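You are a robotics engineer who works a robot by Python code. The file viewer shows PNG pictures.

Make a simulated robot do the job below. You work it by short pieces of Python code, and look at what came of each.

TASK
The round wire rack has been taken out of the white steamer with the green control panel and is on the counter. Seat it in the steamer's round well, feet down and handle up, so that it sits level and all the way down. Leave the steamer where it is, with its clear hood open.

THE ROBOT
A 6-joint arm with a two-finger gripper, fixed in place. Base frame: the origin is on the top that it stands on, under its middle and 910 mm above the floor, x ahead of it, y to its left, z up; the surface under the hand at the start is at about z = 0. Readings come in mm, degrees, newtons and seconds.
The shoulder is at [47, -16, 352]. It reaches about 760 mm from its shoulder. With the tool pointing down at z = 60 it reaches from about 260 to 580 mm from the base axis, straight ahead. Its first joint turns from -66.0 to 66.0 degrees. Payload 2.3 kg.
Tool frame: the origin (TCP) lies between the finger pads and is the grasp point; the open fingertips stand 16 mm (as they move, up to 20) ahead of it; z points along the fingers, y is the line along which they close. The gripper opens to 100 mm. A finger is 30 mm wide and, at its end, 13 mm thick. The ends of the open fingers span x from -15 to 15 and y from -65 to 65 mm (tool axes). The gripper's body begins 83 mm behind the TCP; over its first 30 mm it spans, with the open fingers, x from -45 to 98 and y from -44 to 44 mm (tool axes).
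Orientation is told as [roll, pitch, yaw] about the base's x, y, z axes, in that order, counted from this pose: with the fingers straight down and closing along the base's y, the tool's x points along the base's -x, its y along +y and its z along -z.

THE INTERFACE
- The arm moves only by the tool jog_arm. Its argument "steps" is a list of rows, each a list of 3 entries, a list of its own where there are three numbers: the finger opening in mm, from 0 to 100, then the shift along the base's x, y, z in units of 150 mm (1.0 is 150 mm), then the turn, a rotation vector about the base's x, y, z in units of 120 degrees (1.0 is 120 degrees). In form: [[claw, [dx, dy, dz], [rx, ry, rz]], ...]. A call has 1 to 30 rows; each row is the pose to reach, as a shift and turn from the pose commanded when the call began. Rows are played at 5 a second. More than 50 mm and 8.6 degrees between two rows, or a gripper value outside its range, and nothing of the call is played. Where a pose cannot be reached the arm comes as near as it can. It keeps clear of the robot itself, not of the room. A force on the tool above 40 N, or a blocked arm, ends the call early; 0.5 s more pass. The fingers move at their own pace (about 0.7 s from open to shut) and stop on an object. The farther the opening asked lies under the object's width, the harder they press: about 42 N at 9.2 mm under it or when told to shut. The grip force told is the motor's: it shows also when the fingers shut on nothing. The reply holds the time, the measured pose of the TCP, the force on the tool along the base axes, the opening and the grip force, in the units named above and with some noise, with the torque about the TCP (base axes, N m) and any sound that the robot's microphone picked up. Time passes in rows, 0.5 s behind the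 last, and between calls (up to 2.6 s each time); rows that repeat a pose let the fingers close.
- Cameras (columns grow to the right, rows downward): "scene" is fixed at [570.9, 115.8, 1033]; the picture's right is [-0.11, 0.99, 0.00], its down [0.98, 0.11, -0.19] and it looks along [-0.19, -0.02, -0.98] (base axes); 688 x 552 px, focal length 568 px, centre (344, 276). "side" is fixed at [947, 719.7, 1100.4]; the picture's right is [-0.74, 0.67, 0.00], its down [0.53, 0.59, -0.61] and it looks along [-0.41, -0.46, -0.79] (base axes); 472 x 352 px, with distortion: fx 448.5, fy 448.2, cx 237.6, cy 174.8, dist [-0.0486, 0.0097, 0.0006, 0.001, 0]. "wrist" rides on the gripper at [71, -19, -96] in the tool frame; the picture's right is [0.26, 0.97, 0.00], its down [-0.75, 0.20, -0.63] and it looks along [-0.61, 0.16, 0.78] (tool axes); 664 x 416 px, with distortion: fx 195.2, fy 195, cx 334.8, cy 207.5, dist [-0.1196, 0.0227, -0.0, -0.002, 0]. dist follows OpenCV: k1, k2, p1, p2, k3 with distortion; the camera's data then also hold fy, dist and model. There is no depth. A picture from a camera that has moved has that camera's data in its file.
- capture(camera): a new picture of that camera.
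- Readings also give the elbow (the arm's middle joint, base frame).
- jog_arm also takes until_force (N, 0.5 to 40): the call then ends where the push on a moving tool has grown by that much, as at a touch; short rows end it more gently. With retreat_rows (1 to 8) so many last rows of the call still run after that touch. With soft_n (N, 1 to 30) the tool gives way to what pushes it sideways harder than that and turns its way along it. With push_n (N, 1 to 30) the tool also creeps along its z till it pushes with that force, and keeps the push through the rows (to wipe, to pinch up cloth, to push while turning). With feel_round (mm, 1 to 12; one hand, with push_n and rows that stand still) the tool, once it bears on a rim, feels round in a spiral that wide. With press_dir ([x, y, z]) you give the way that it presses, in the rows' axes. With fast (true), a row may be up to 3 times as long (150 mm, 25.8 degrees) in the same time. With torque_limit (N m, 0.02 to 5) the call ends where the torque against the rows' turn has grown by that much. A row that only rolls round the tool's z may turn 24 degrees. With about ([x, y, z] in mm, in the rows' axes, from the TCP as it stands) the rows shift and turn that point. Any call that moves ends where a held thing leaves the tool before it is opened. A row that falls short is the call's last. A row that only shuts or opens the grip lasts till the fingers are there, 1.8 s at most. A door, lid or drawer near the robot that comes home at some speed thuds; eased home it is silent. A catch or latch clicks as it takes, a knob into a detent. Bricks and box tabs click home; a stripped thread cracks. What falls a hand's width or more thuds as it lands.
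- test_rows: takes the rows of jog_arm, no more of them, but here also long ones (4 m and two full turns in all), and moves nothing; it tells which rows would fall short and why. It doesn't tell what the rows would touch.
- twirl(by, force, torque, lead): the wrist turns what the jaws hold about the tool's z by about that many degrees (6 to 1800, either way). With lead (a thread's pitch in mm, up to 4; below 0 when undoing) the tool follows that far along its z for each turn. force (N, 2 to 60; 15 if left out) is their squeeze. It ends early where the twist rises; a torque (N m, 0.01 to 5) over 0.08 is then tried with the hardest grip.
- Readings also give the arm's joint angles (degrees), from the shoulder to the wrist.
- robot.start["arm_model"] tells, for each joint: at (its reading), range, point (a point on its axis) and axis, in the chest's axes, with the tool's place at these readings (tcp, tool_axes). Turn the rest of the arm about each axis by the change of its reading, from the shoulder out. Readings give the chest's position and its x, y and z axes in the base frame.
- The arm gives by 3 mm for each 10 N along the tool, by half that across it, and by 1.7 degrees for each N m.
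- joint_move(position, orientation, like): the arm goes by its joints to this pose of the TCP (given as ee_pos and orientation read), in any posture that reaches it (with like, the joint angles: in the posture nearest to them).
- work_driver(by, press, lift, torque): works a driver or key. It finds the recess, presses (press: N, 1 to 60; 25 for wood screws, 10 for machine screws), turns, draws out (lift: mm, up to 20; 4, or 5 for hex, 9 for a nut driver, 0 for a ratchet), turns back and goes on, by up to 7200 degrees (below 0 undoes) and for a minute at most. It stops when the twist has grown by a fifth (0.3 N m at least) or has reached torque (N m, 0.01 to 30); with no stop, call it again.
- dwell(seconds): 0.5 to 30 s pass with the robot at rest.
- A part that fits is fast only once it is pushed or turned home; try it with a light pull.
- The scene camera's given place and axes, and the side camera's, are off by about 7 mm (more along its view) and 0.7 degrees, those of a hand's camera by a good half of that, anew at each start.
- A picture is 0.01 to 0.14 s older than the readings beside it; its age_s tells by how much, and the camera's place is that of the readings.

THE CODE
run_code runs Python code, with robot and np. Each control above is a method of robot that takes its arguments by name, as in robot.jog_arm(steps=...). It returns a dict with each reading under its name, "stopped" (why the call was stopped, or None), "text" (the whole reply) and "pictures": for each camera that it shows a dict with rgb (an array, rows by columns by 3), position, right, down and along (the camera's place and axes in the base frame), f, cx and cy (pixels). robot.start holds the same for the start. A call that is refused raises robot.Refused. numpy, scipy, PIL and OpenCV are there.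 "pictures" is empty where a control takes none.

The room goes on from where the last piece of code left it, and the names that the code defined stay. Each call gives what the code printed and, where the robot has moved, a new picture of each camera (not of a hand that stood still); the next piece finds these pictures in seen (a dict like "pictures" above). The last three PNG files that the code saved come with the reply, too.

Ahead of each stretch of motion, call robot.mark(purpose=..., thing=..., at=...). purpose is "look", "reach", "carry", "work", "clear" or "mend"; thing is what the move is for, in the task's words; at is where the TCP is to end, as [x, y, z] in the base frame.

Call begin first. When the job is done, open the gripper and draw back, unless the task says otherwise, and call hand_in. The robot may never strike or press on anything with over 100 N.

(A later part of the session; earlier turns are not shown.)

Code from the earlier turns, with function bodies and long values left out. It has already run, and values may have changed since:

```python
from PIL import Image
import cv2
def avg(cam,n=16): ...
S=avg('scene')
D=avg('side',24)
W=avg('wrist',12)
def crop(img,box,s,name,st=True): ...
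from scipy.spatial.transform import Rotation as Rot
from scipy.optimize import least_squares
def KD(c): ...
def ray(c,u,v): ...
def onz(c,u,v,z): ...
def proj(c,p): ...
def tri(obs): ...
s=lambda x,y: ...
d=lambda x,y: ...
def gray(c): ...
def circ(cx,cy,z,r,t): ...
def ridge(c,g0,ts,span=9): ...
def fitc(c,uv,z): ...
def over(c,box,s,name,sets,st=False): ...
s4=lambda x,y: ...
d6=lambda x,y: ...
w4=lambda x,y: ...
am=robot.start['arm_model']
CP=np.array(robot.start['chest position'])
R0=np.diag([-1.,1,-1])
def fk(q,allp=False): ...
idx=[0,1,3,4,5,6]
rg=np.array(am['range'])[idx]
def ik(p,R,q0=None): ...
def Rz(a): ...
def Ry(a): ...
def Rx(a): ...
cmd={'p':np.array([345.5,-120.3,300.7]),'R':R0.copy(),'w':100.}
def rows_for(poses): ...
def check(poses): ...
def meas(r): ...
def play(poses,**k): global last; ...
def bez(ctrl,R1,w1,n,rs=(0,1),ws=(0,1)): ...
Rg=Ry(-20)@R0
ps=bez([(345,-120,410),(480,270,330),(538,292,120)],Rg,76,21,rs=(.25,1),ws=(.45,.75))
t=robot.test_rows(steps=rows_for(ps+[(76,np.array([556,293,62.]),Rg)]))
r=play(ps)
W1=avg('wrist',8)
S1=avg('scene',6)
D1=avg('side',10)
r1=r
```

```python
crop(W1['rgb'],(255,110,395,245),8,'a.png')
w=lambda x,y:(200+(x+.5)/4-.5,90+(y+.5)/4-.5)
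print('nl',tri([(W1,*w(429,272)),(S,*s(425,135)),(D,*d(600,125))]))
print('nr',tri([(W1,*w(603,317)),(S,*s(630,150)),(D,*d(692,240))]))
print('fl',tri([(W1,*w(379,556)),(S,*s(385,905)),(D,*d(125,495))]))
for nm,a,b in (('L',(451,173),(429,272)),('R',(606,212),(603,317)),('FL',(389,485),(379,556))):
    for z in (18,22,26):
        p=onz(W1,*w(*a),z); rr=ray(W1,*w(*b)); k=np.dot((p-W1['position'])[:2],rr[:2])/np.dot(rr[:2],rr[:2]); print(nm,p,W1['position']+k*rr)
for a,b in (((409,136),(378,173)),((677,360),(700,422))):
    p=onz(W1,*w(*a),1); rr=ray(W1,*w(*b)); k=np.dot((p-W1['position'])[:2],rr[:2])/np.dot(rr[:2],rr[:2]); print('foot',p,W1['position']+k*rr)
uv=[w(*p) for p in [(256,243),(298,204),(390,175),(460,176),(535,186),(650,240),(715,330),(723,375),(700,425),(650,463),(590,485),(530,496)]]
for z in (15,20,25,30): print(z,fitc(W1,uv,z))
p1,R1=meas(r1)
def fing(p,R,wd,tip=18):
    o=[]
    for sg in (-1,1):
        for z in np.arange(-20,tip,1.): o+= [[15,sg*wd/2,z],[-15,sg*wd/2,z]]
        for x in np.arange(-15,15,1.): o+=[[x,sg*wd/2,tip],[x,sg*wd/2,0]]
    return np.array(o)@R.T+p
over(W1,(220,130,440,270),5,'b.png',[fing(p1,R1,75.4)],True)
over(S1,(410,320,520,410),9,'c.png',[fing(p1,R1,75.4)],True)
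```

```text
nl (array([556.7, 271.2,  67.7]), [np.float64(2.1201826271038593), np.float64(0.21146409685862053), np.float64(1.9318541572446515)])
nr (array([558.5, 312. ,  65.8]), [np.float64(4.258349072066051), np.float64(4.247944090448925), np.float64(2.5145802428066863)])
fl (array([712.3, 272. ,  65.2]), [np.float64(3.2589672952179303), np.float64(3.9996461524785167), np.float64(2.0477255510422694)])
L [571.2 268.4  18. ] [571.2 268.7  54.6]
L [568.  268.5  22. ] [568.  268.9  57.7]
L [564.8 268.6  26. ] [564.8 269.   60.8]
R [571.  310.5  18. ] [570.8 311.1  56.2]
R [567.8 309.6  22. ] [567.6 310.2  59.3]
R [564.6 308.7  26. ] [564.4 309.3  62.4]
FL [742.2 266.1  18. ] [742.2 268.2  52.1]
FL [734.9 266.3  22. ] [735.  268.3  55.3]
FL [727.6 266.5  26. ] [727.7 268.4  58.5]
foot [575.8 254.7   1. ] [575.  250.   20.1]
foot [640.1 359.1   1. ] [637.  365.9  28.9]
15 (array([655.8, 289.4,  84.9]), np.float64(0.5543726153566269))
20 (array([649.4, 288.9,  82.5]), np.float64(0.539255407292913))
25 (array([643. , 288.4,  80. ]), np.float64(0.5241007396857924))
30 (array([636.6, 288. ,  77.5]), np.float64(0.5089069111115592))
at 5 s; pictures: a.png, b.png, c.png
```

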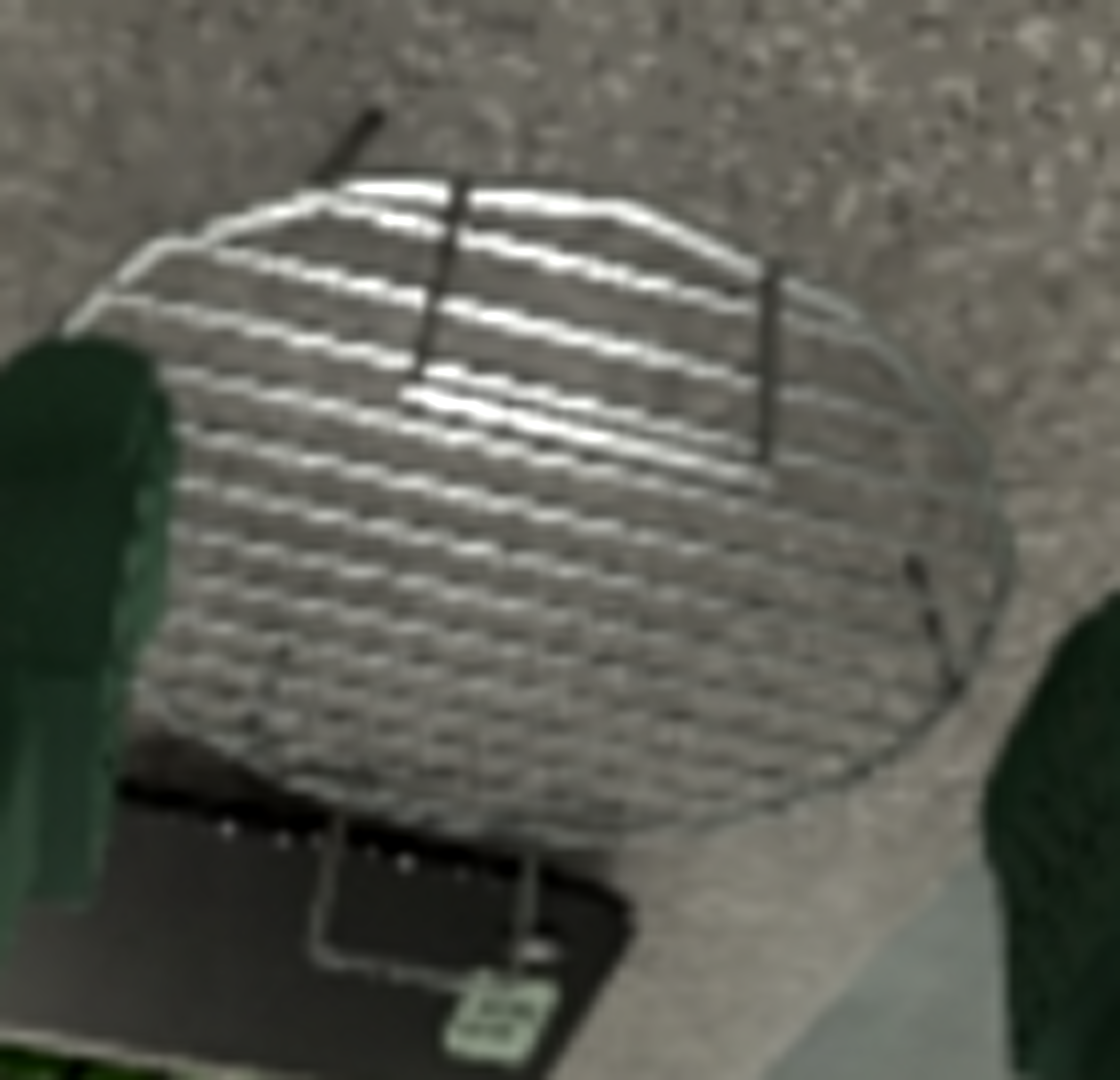

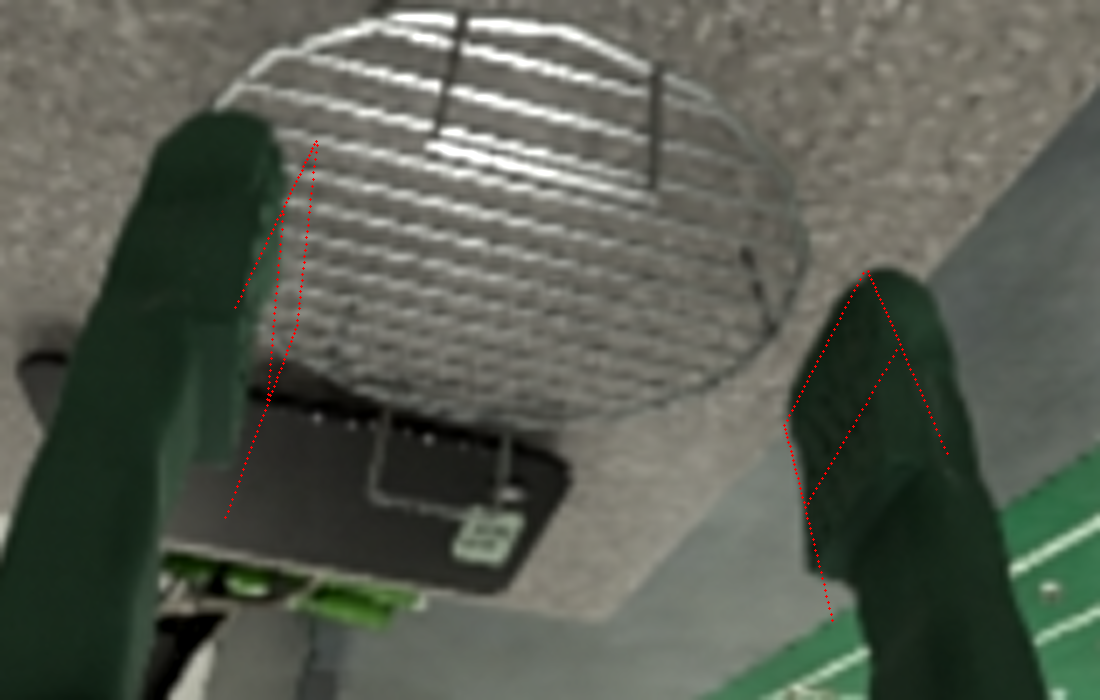

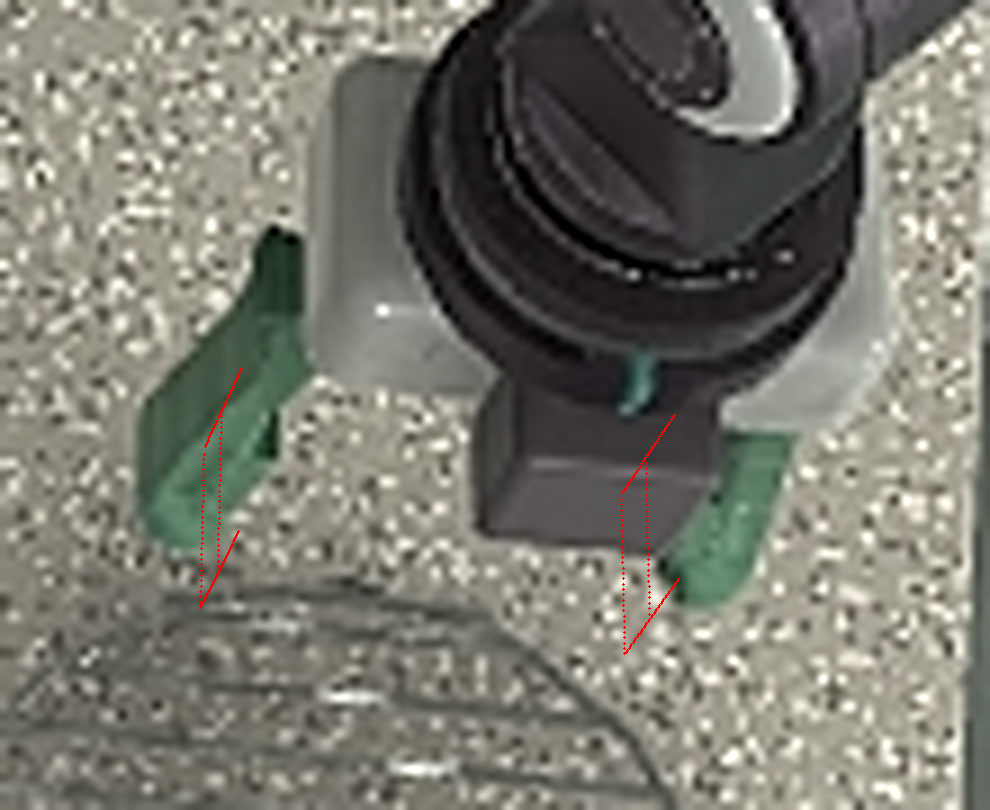

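```python
def cropd(img,box,s,name,hi=60):
    a=np.asarray(img,float)[box[1]:box[3],box[0]:box[2]]
    a=cv2.resize(a,None,fx=s,fy=s,interpolation=cv2.INTER_CUBIC); a=(a-10)/(hi-10)*255
    Image.fromarray(np.clip(a,0,255).astype(np.uint8)).save(name)
cropd(W['rgb'],(170,135,470,350),4,'a.png',70)
cropd(W1['rgb'],(170,135,470,350),4,'b.png',70)
crop(D1['rgb'],(215,160,305,255),10,'c.png')
```

```text
at 5 s; pictures: a.png, b.png, c.png
```

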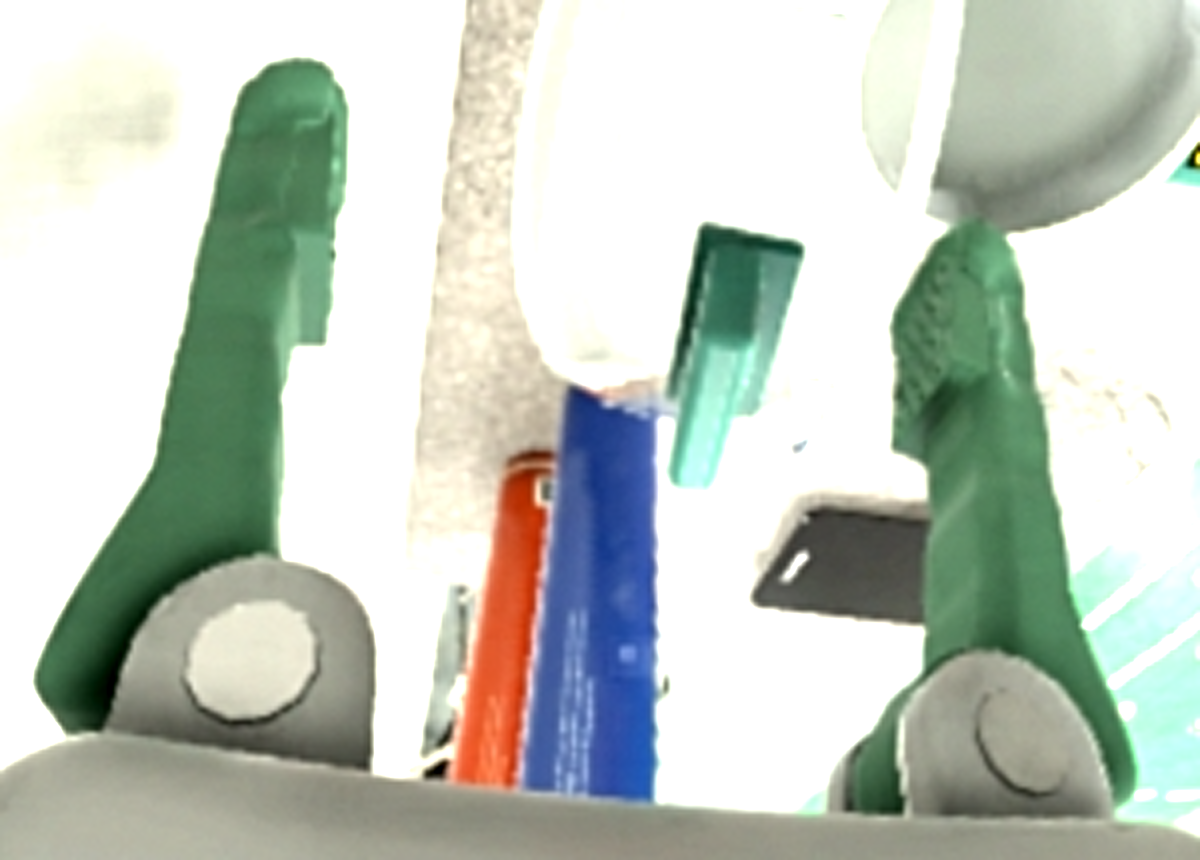

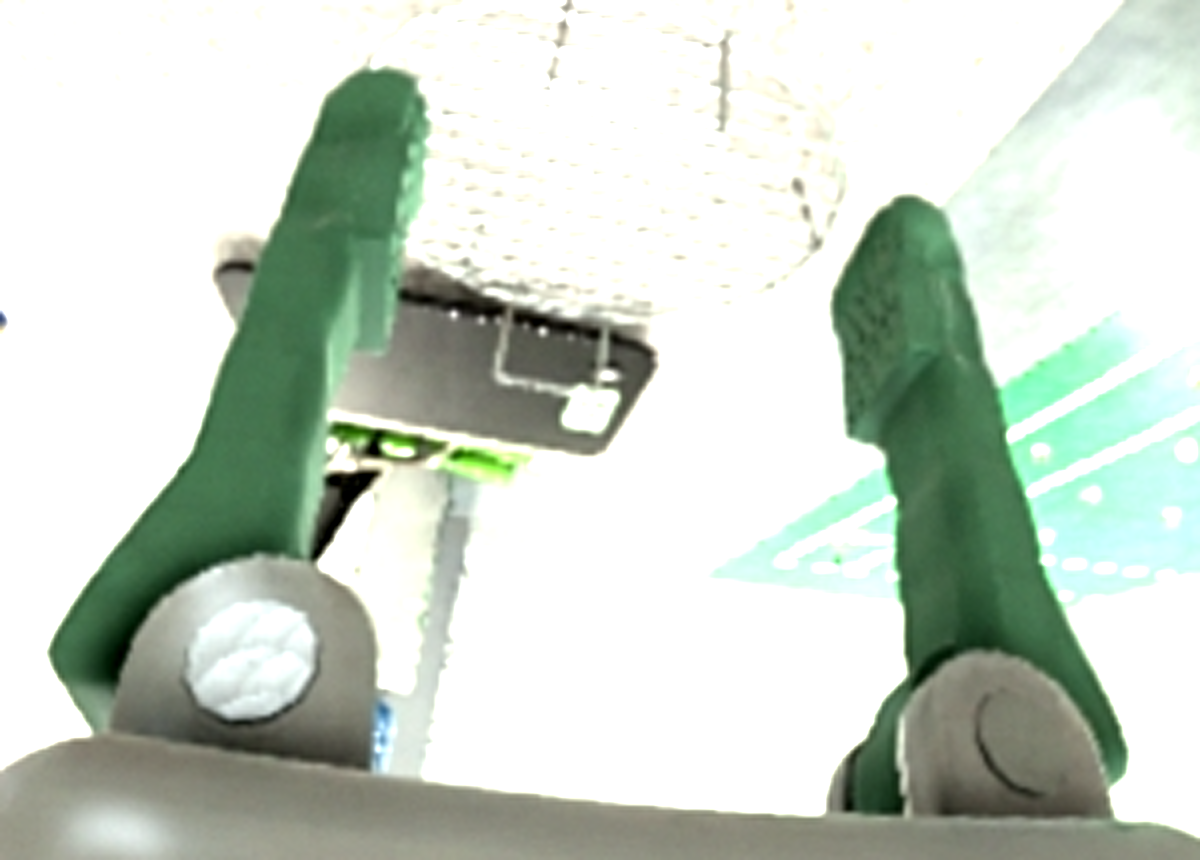

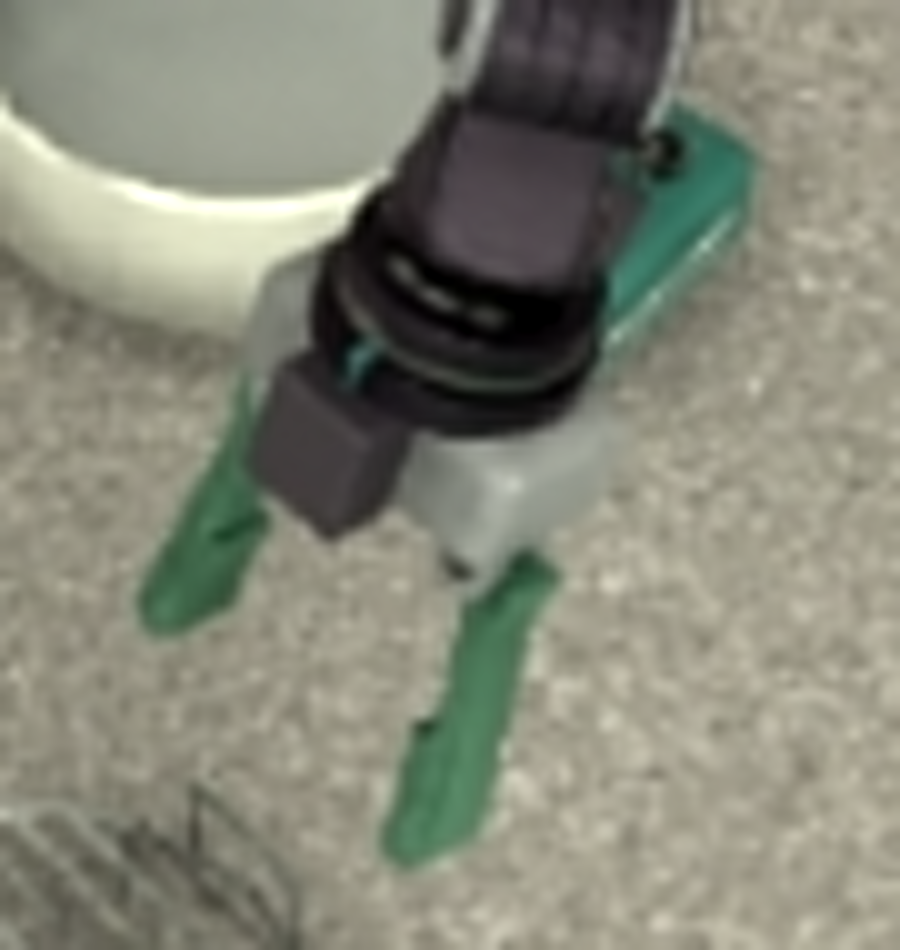

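```python
def tocam(c,p,R):
    q=dict(c); q['position']=R.T@(c['position']-p)
    for k in ('right','down','along'): q[k]=R.T@c[k]
    return q
WT=tocam(W1,p1,R1); print(WT['position'])
def onx(c,u,v,x):
    r=ray(c,u,v); return c['position']+r*(x-c['position'][0])/r[0]
f=lambda x,y:(170+(x+.5)/4-.5,135+(y+.5)/4-.5)
for nm,pt,x in [('L base front',(388,238),15),('L base back',(385,352),-15),('L tip front',(408,118),15),('L tip back',(420,205),-15),('R base front',(910,352),15),('R base back',(847,435),-15),('R tip front',(895,240),15),('R tip back',(834,292),-15),('pivL',(252,660),18),('pivR',(1022,742),18),
 ('100 L base front',(331,232),15),('100 L base back',(324,344),-15),('100 L tip front',(330,112),15),('100 R base front',(953,378),15),('100 R base back',(895,448),-15),('100 R tip back',(892,315),-15),('100 R tip front',(955,262),15)]:
    print(nm,onx(WT,*f(*pt),x))
cropd(W1['rgb'],(370,175,430,260),11,'a.png',60)
cropd(W1['rgb'],(230,145,290,230),11,'b.png',60)
```

```text
[ 73.4 -19.7 -96.3]
L base front [ 15.  -37.1 -22.3]
L base back [-15.  -39.2 -11.7]
L tip front [ 15.  -41.9   6.2]
L tip back [-15.  -43.1  27.5]
R base front [ 15.   29.4 -24. ]
R base back [-15.   36.  -11.8]
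R tip front [15.  34.1  2.8]
R tip back [-15.   41.   27.6]
pivL [ 18.  -33.2 -73.7]
pivR [ 18.   25.1 -73.9]
100 L base front [ 15.  -43.4 -23.3]
100 L base back [-15.  -48.1 -12.5]
100 L tip front [ 15.  -52.3   3.3]
100 R base front [ 15.   34.6 -27.5]
100 R base back [-15.   44.7 -12.9]
100 R tip back [-15.   53.3  23.9]
100 R tip front [15.  44.1  0.4]
at 5 s; pictures: a.png, b.png
```

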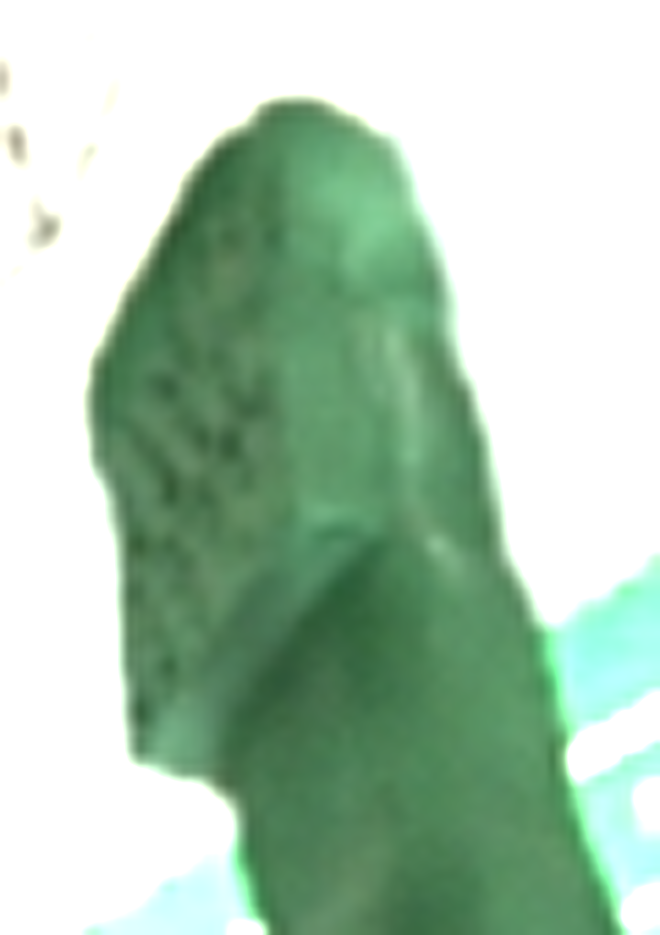

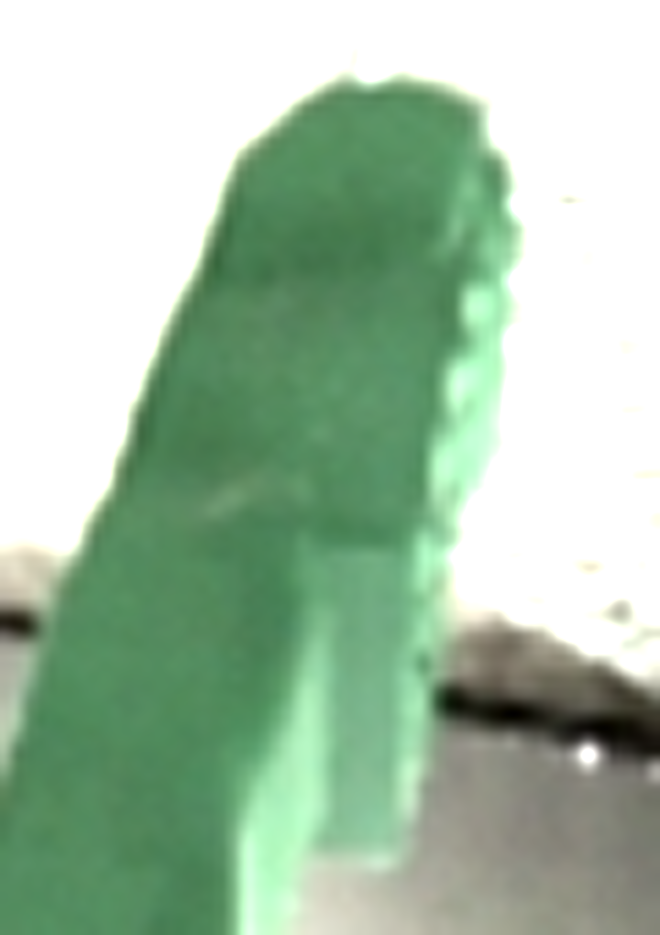

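```python
robot.mark(purpose='reach',thing='round wire rack (near handle)',at=[561,291.5,68])
ps=bez([(552,291,100),(560,290.4,68)],Rg,64,7,ws=(0,.6))
r2=play(ps); W2=avg('wrist',8); D2=avg('side',10)
crop(W2['rgb'],(250,130,410,290),7,'a.png')
```

```text
clock: 6.6
ee_pos: [560.4, 291.7, 67.5]
orientation: [-0.1, -19.8, 0.0]
wrist_force: [-0.4, 0.4, -0.5]
moment: [0.01, 0.0, -0.02]
width: 64.9
grip_force: 0.1
joint angles: [-30.9, 81.0, 0.0, 40.4, -14.9, 42.4, 40.5]
elbow: [298.8, 176.7, 374.5]
joints allow a turn about the tool's z of: [130.0, -210.0]
chest position: [0.1, -0.5, 352.7]
chest axes: [[1.0, 0.0, 0.0], [0.0, 1.0, 0.0], [0.0, 0.0, 1.0]]
at 7 s; pictures: scene, wrist, side, a.png
```

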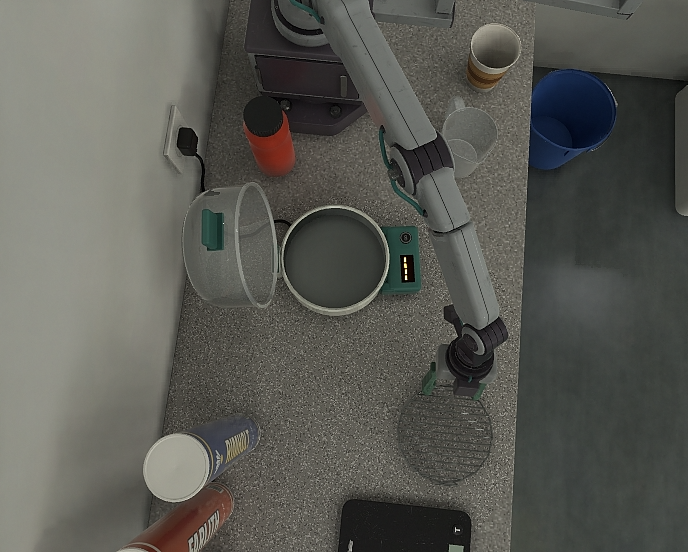

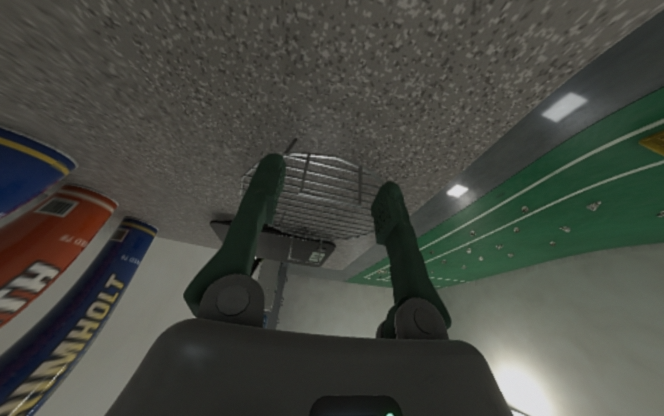

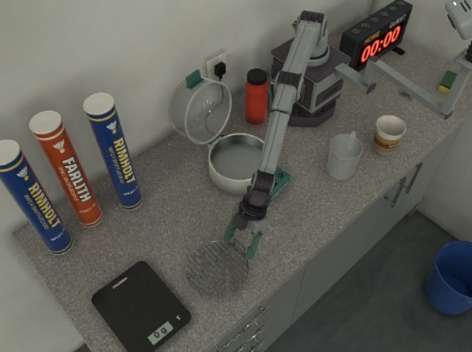

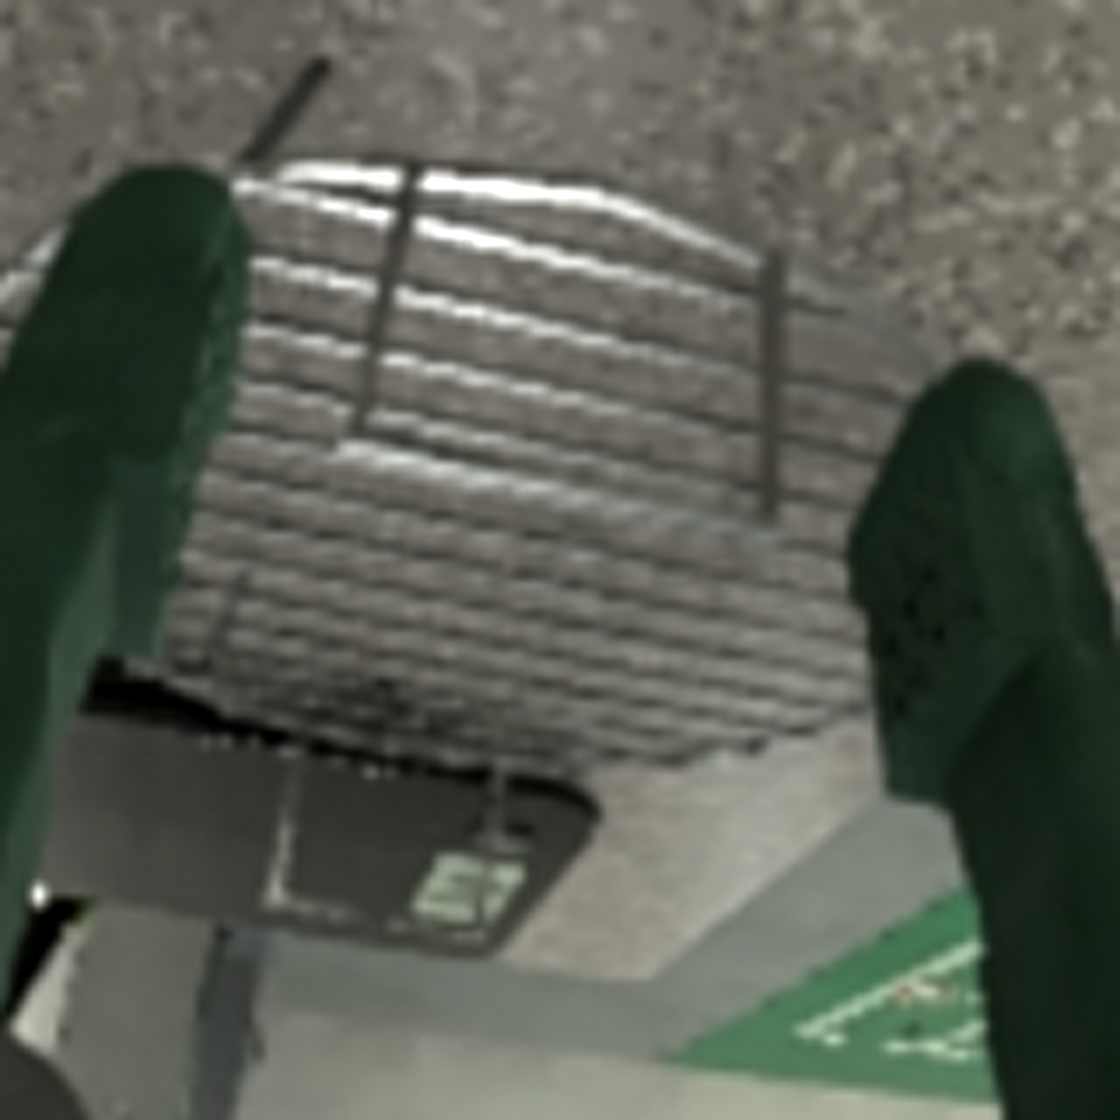

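```python
w1=lambda x,y:(255+(x+.5)/8-.5,110+(y+.5)/8-.5)
w2=lambda x,y:(250+(x+.5)/7-.5,130+(y+.5)/7-.5)
p2,R2=meas(r2)
M={'TL':((418,392),(352,447)),'TR':((763,477),(768,530)),'BL':((460,188),(413,172)),'BR':((770,272),(773,262)),'foot':((377,116),(322,66)),'FL':((319,952),(277,902)),'FBL':((338,815),(296,757)),'FBR':((532,850),(499,778))}
RK={}
for k,(a,b) in M.items():
    p,e=tri([(W1,*w1(*a)),(W2,*w2(*b))]); RK[k]=p; print(k,p,np.round(e,2),'tool',R2.T@(p-p2))
crop(D2['rgb'],(205,205,285,280),12,'b.png')
```

```text
TL [562.3 269.3  64.4] [0.1 0.1] tool [ -0.7 -22.4   3.6]
TR [565.3 309.3  61.9] [0.2 0.2] tool [-2.7 17.6  6.9]
BL [563.2 268.8  28.4] [0.4 0.4] tool [ 10.6 -22.8  37.8]
BR [563.1 308.4  29. ] [0.3 0.3] tool [10.5 16.7 37.1]
foot [579.6 254.3  -3.1] [0.2 0.2] tool [  5.9 -37.3  73. ]
FL [715.3 268.8  63.8] [0.1 0.1] tool [-144.5  -22.8   56. ]
FBL [707.8 267.1  37.9] [0. 0.] tool [-128.7  -24.5   77.8]
FBR [723.3 307.8  28.7] [0.3 0.3] tool [-140.2   16.2   91.6]
at 7 s; pictures: b.png
```

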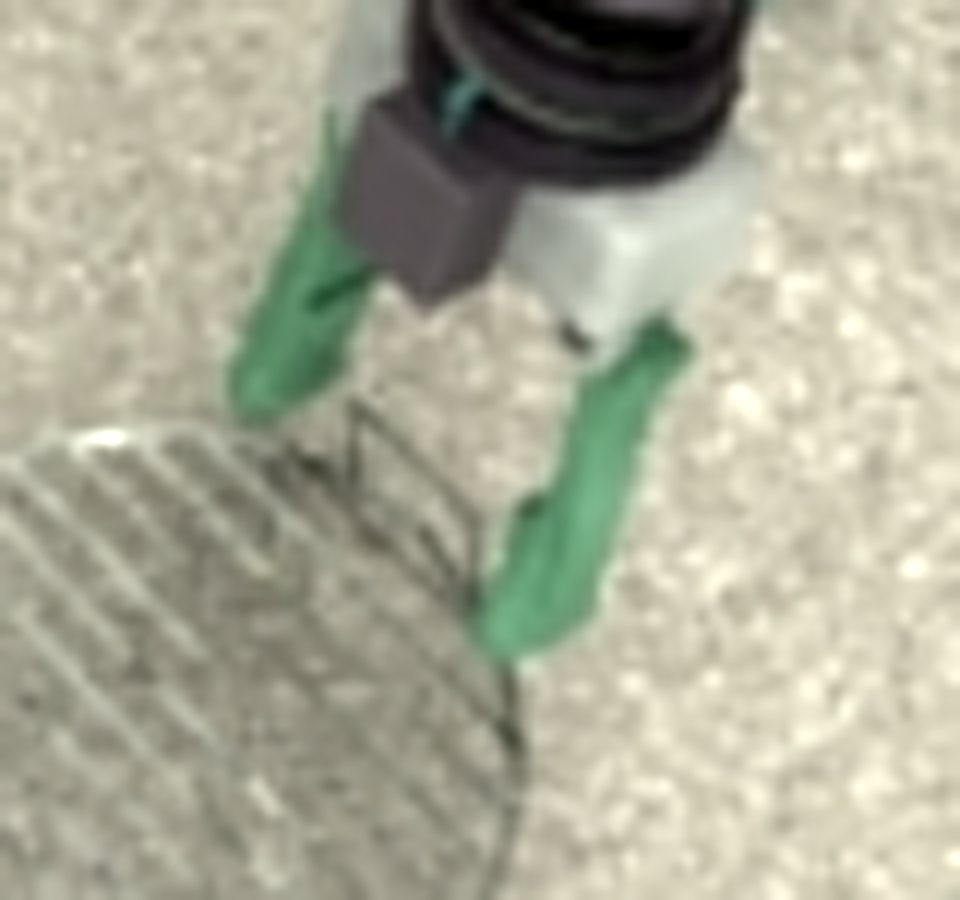

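```python
p=cmd['p'].copy()
r=play([(48,p,Rg),(31,p,Rg),(31,p,Rg)])
W3=avg('wrist',4); r3=r
crop(W3['rgb'],(250,130,410,290),6,'a.png')
if 36<r['width']<48 and r['grip_force']>25:
    robot.mark(purpose='carry',thing='round wire rack',at=[345,150,92])
    r4=play(bez([p+[0,0,25],p+[-8,-4,50]],Rg,31,6))
    W4=avg('wrist',8)
    crop(W4['rgb'],(250,130,410,290),6,'b.png')
```

```text
clock: 7.7
ee_pos: [560.6, 291.9, 67.6]
orientation: [0.0, -19.9, 0.0]
wrist_force: [-0.1, 0.2, 0.0]
mean force: [0.16, 0.0, 0.14]
moment: [0.01, -0.03, 0.04]
width: 43.8
grip_force: 42.0
joint angles: [-30.9, 80.9, 0.0, 40.6, -14.9, 42.2, 40.5]
elbow: [298.8, 176.7, 374.5]
joints allow a turn about the tool's z of: [130.0, -210.0]
chest position: [0.1, -0.5, 352.7]
chest axes: [[1.0, 0.0, 0.0], [0.0, 1.0, 0.0], [0.0, 0.0, 1.0]]
clock: 9.2
ee_pos: [551.8, 288.3, 118.5]
orientation: [0.0, -19.8, 0.0]
wrist_force: [0.9, 0.4, -0.3]
moment: [0.01, 0.08, -0.02]
width: 43.8
grip_force: 41.4
joint angles: [-30.9, 71.0, 0.0, 50.7, -14.9, 42.2, 40.7]
elbow: [291.7, 172.8, 426.7]
joints allow a turn about the tool's z of: [130.0, -210.0]
chest position: [0.1, -0.5, 352.7]
chest axes: [[1.0, 0.0, 0.0], [0.0, 1.0, 0.0], [0.0, 0.0, 1.0]]
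at 9 s; pictures: scene, wrist, side, a.png, b.png
```

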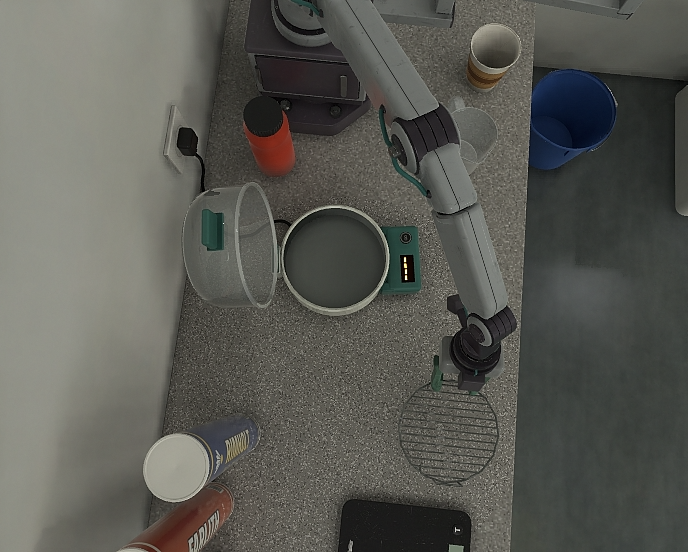

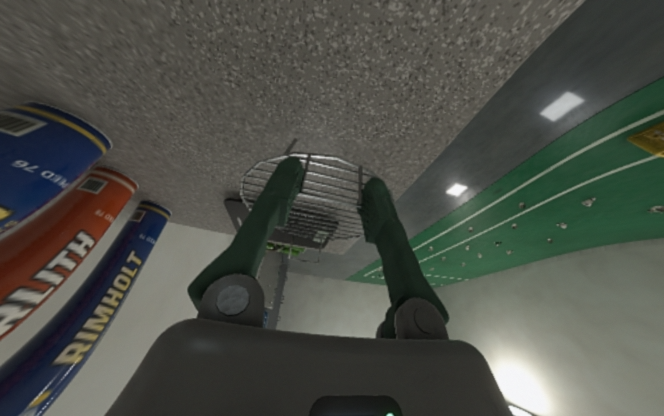

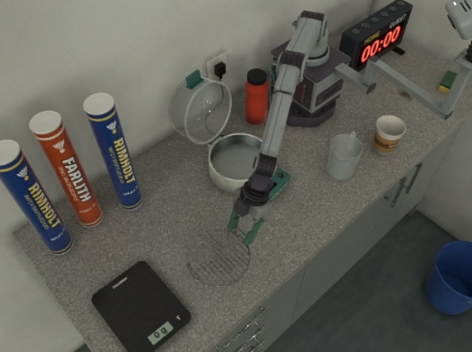

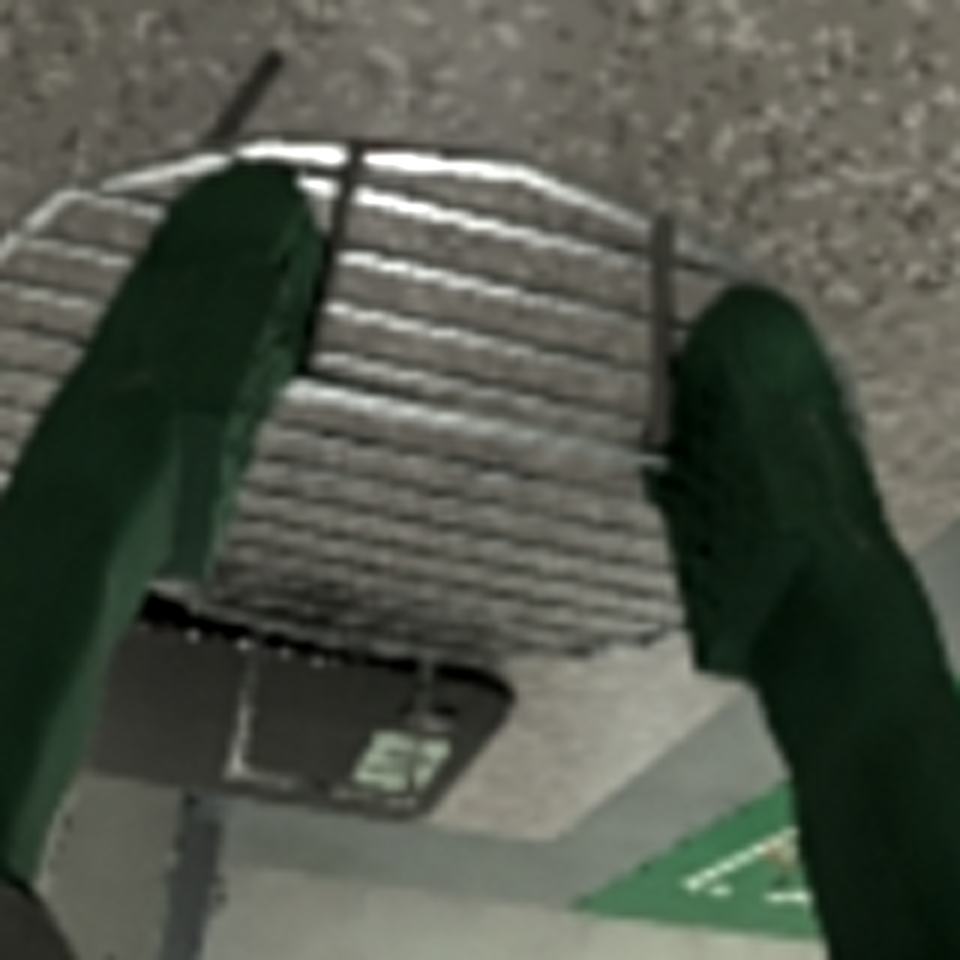

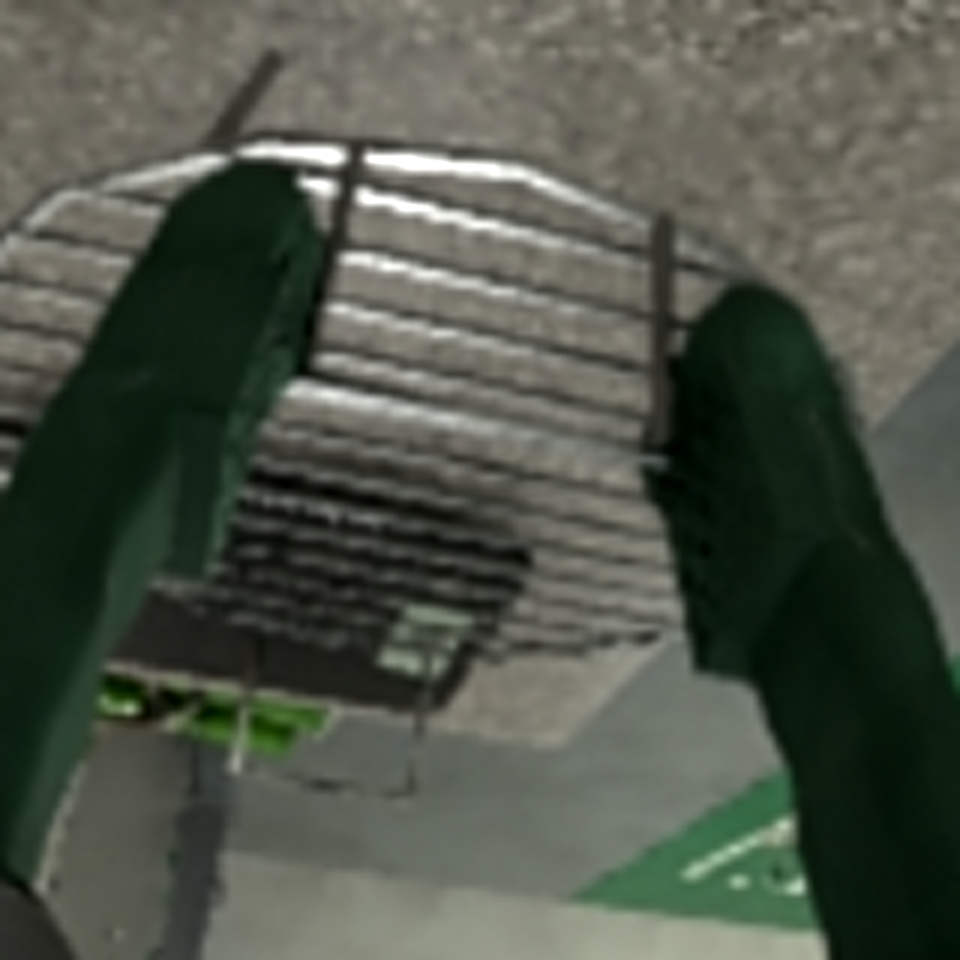

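```python
off=Rg.T@np.array([80.3,0,0])
YAW=-70; Rp=Rz(YAW)@Rg
sv=dict(cmd); cmd['p']=cmd['p']+Rg@off
cs=bez([(590,270,185),(400,115,200),(363,77,150)],Rp,31,19,rs=(0,1))
cmd.update(sv)
ps=[(w_,c-R@off,R) for w_,c,R in cs]
print(check(ps)); q=np.array(r4['joint angles'])
for (w_,p,R),(_,c,_) in zip(ps,cs):
    q,e=ik(p,R,q); print(c,p,q,round(e,1))
print(ik(ps[-1][1]+[0,-4,-60],Rp,q))
print(robot.test_rows(steps=rows_for(ps+[(31,ps[-1][1]+[0,-4,-62],Rp)]))['text'])
```

```text
[np.float64(21.495714529950046), np.float64(5.521213004811195)]
[630.7 285.8 120.4] [550.4 286.5 120.4] [-31.1  70.2   0.   52.2 -15.7  41.4  42. ] 0.0
[625.8 283.4 126.6] [545.6 286.5 126.6] [-31.5  68.6   0.   54.3 -16.6  41.5  44.7] 0.0
[617.2 278.6 135.1] [537.1 285.2 135.1] [-32.1  66.1   0.   57.8 -18.1  41.3  48.9] 0.0
[604.9 270.9 144.2] [525.3 282.1 144.2] [-32.9  63.    0.   62.6 -20.   40.8  54.5] 0.0
[589.4 260.4 153. ] [510.8 277.1 153. ] [-33.7  59.6   0.   67.9 -22.2  40.3  61.2] 0.0
[571.3 247.6 160.8] [494.3 270.4 160.8] [-34.5  56.2   0.   73.5 -24.5  40.   68.5] 0.0
[551.3 232.8 167.4] [476.6 262.2 167.4] [-35.3  53.    0.   79.1 -26.6  39.8  76.2] 0.0
[529.9 216.6 172.6] [458.2 252.8 172.6] [-36.1  49.9   0.   84.4 -28.4  39.8  83.9] 0.0
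[507.8 199.4 176.4] [439.9 242.2 176.4] [-36.7  47.2   0.   89.5 -29.9  39.8  91.5] 0.0
[485.5 181.7 178.8] [422.  230.9 178.8] [-37.2  44.8   0.   94.2 -31.   39.9  98.8] 0.0
[463.5 164.  179.6] [405.  218.9 179.6] [-37.4  42.7   0.   98.6 -31.8  39.8 105.6] 0.0
[442.4 146.6 179. ] [389.2 206.8 179. ] [-37.5  41.1   0.  102.6 -32.4  39.5 111.9] 0.0
[422.7 130.2 176.9] [374.9 194.7 176.9] [-37.4  39.8   0.  106.3 -32.9  39.  117.7] 0.0
[405.  115.1 173.3] [362.5 183.2 173.3] [-37.2  39.    0.  109.5 -33.4  38.2 122.9] 0.0
[389.9 101.9 168.5] [352.2 172.8 168.5] [-36.8  38.7   0.  112.3 -33.9  37.3 127.5] 0.0
[377.8  91.1 162.7] [344.3 164.1 162.7] [-36.4  38.8   0.  114.3 -34.6  36.2 131.5] 0.0
[369.4  83.3 156.8] [339.1 157.6 156.8] [-35.9  39.3   0.  115.7 -35.2  35.2 134.6] 0.0
[364.5  78.5 151.9] [336.3 153.7 151.9] [-35.6  39.9   0.  116.4 -35.7  34.5 136.6] 0.0
[363.  77. 150.] [335.5 152.5 150. ] [-35.5  40.1   0.  116.6 -35.9  34.2 137.4] 0.0
(array([-35. ,  50.8,   0. , 115.6, -47.1,  26.8, 149.8]), np.float64(2.9428290066180704e-13))
every row is in reach
at 9 s; pictures: scene, wrist, side
```

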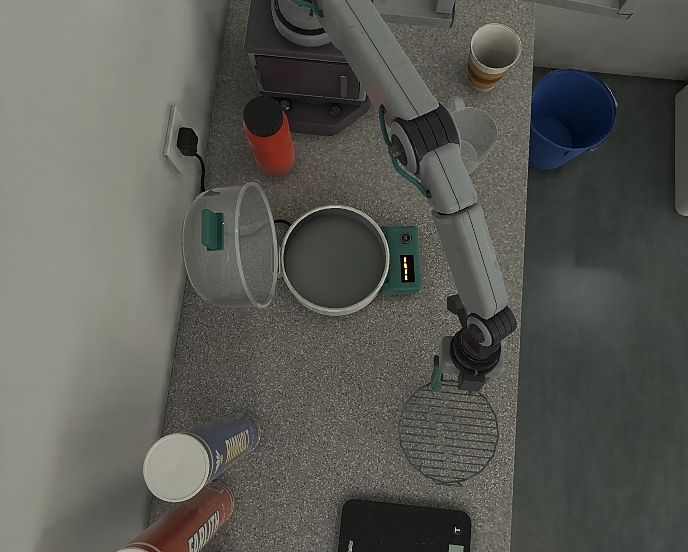

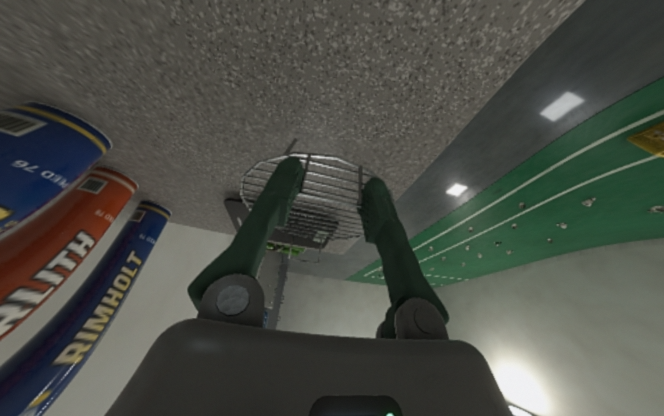

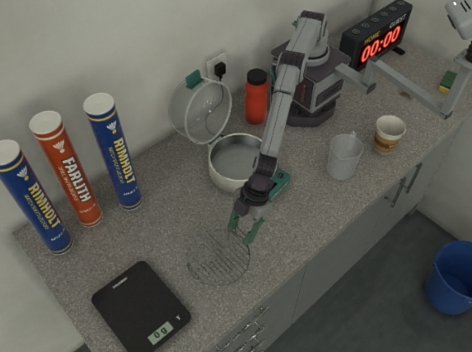

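```python
robot.mark(purpose='carry',thing='round wire rack',at=[336,149,91])
r5=play(ps); W5=avg('wrist',8); S5=avg('scene',6); D5=avg('side',10)
crop(S5['rgb'],(265,185,405,325),7,'a.png')
crop(W5['rgb'],(220,80,420,280),5,'b.png')
crop(D5['rgb'],(190,100,300,210),9,'c.png')
```

```text
clock: 13.5
ee_pos: [335.5, 153.7, 149.3]
orientation: [-0.3, -20.3, -69.7]
wrist_force: [0.2, -1.1, -1.9]
moment: [0.06, 0.05, 0.0]
width: 43.8
grip_force: 41.7
joint angles: [-35.7, 40.2, 0.0, 116.1, -35.6, 35.0, 136.8]
elbow: [214.6, 152.6, 559.8]
joints allow a turn about the tool's z of: [30.0, -310.0]
chest position: [0.1, -0.5, 352.7]
chest axes: [[1.0, 0.0, 0.0], [0.0, 1.0, 0.0], [0.0, 0.0, 1.0]]
at 13 s; pictures: scene, wrist, side, a.png, b.png, c.png
```

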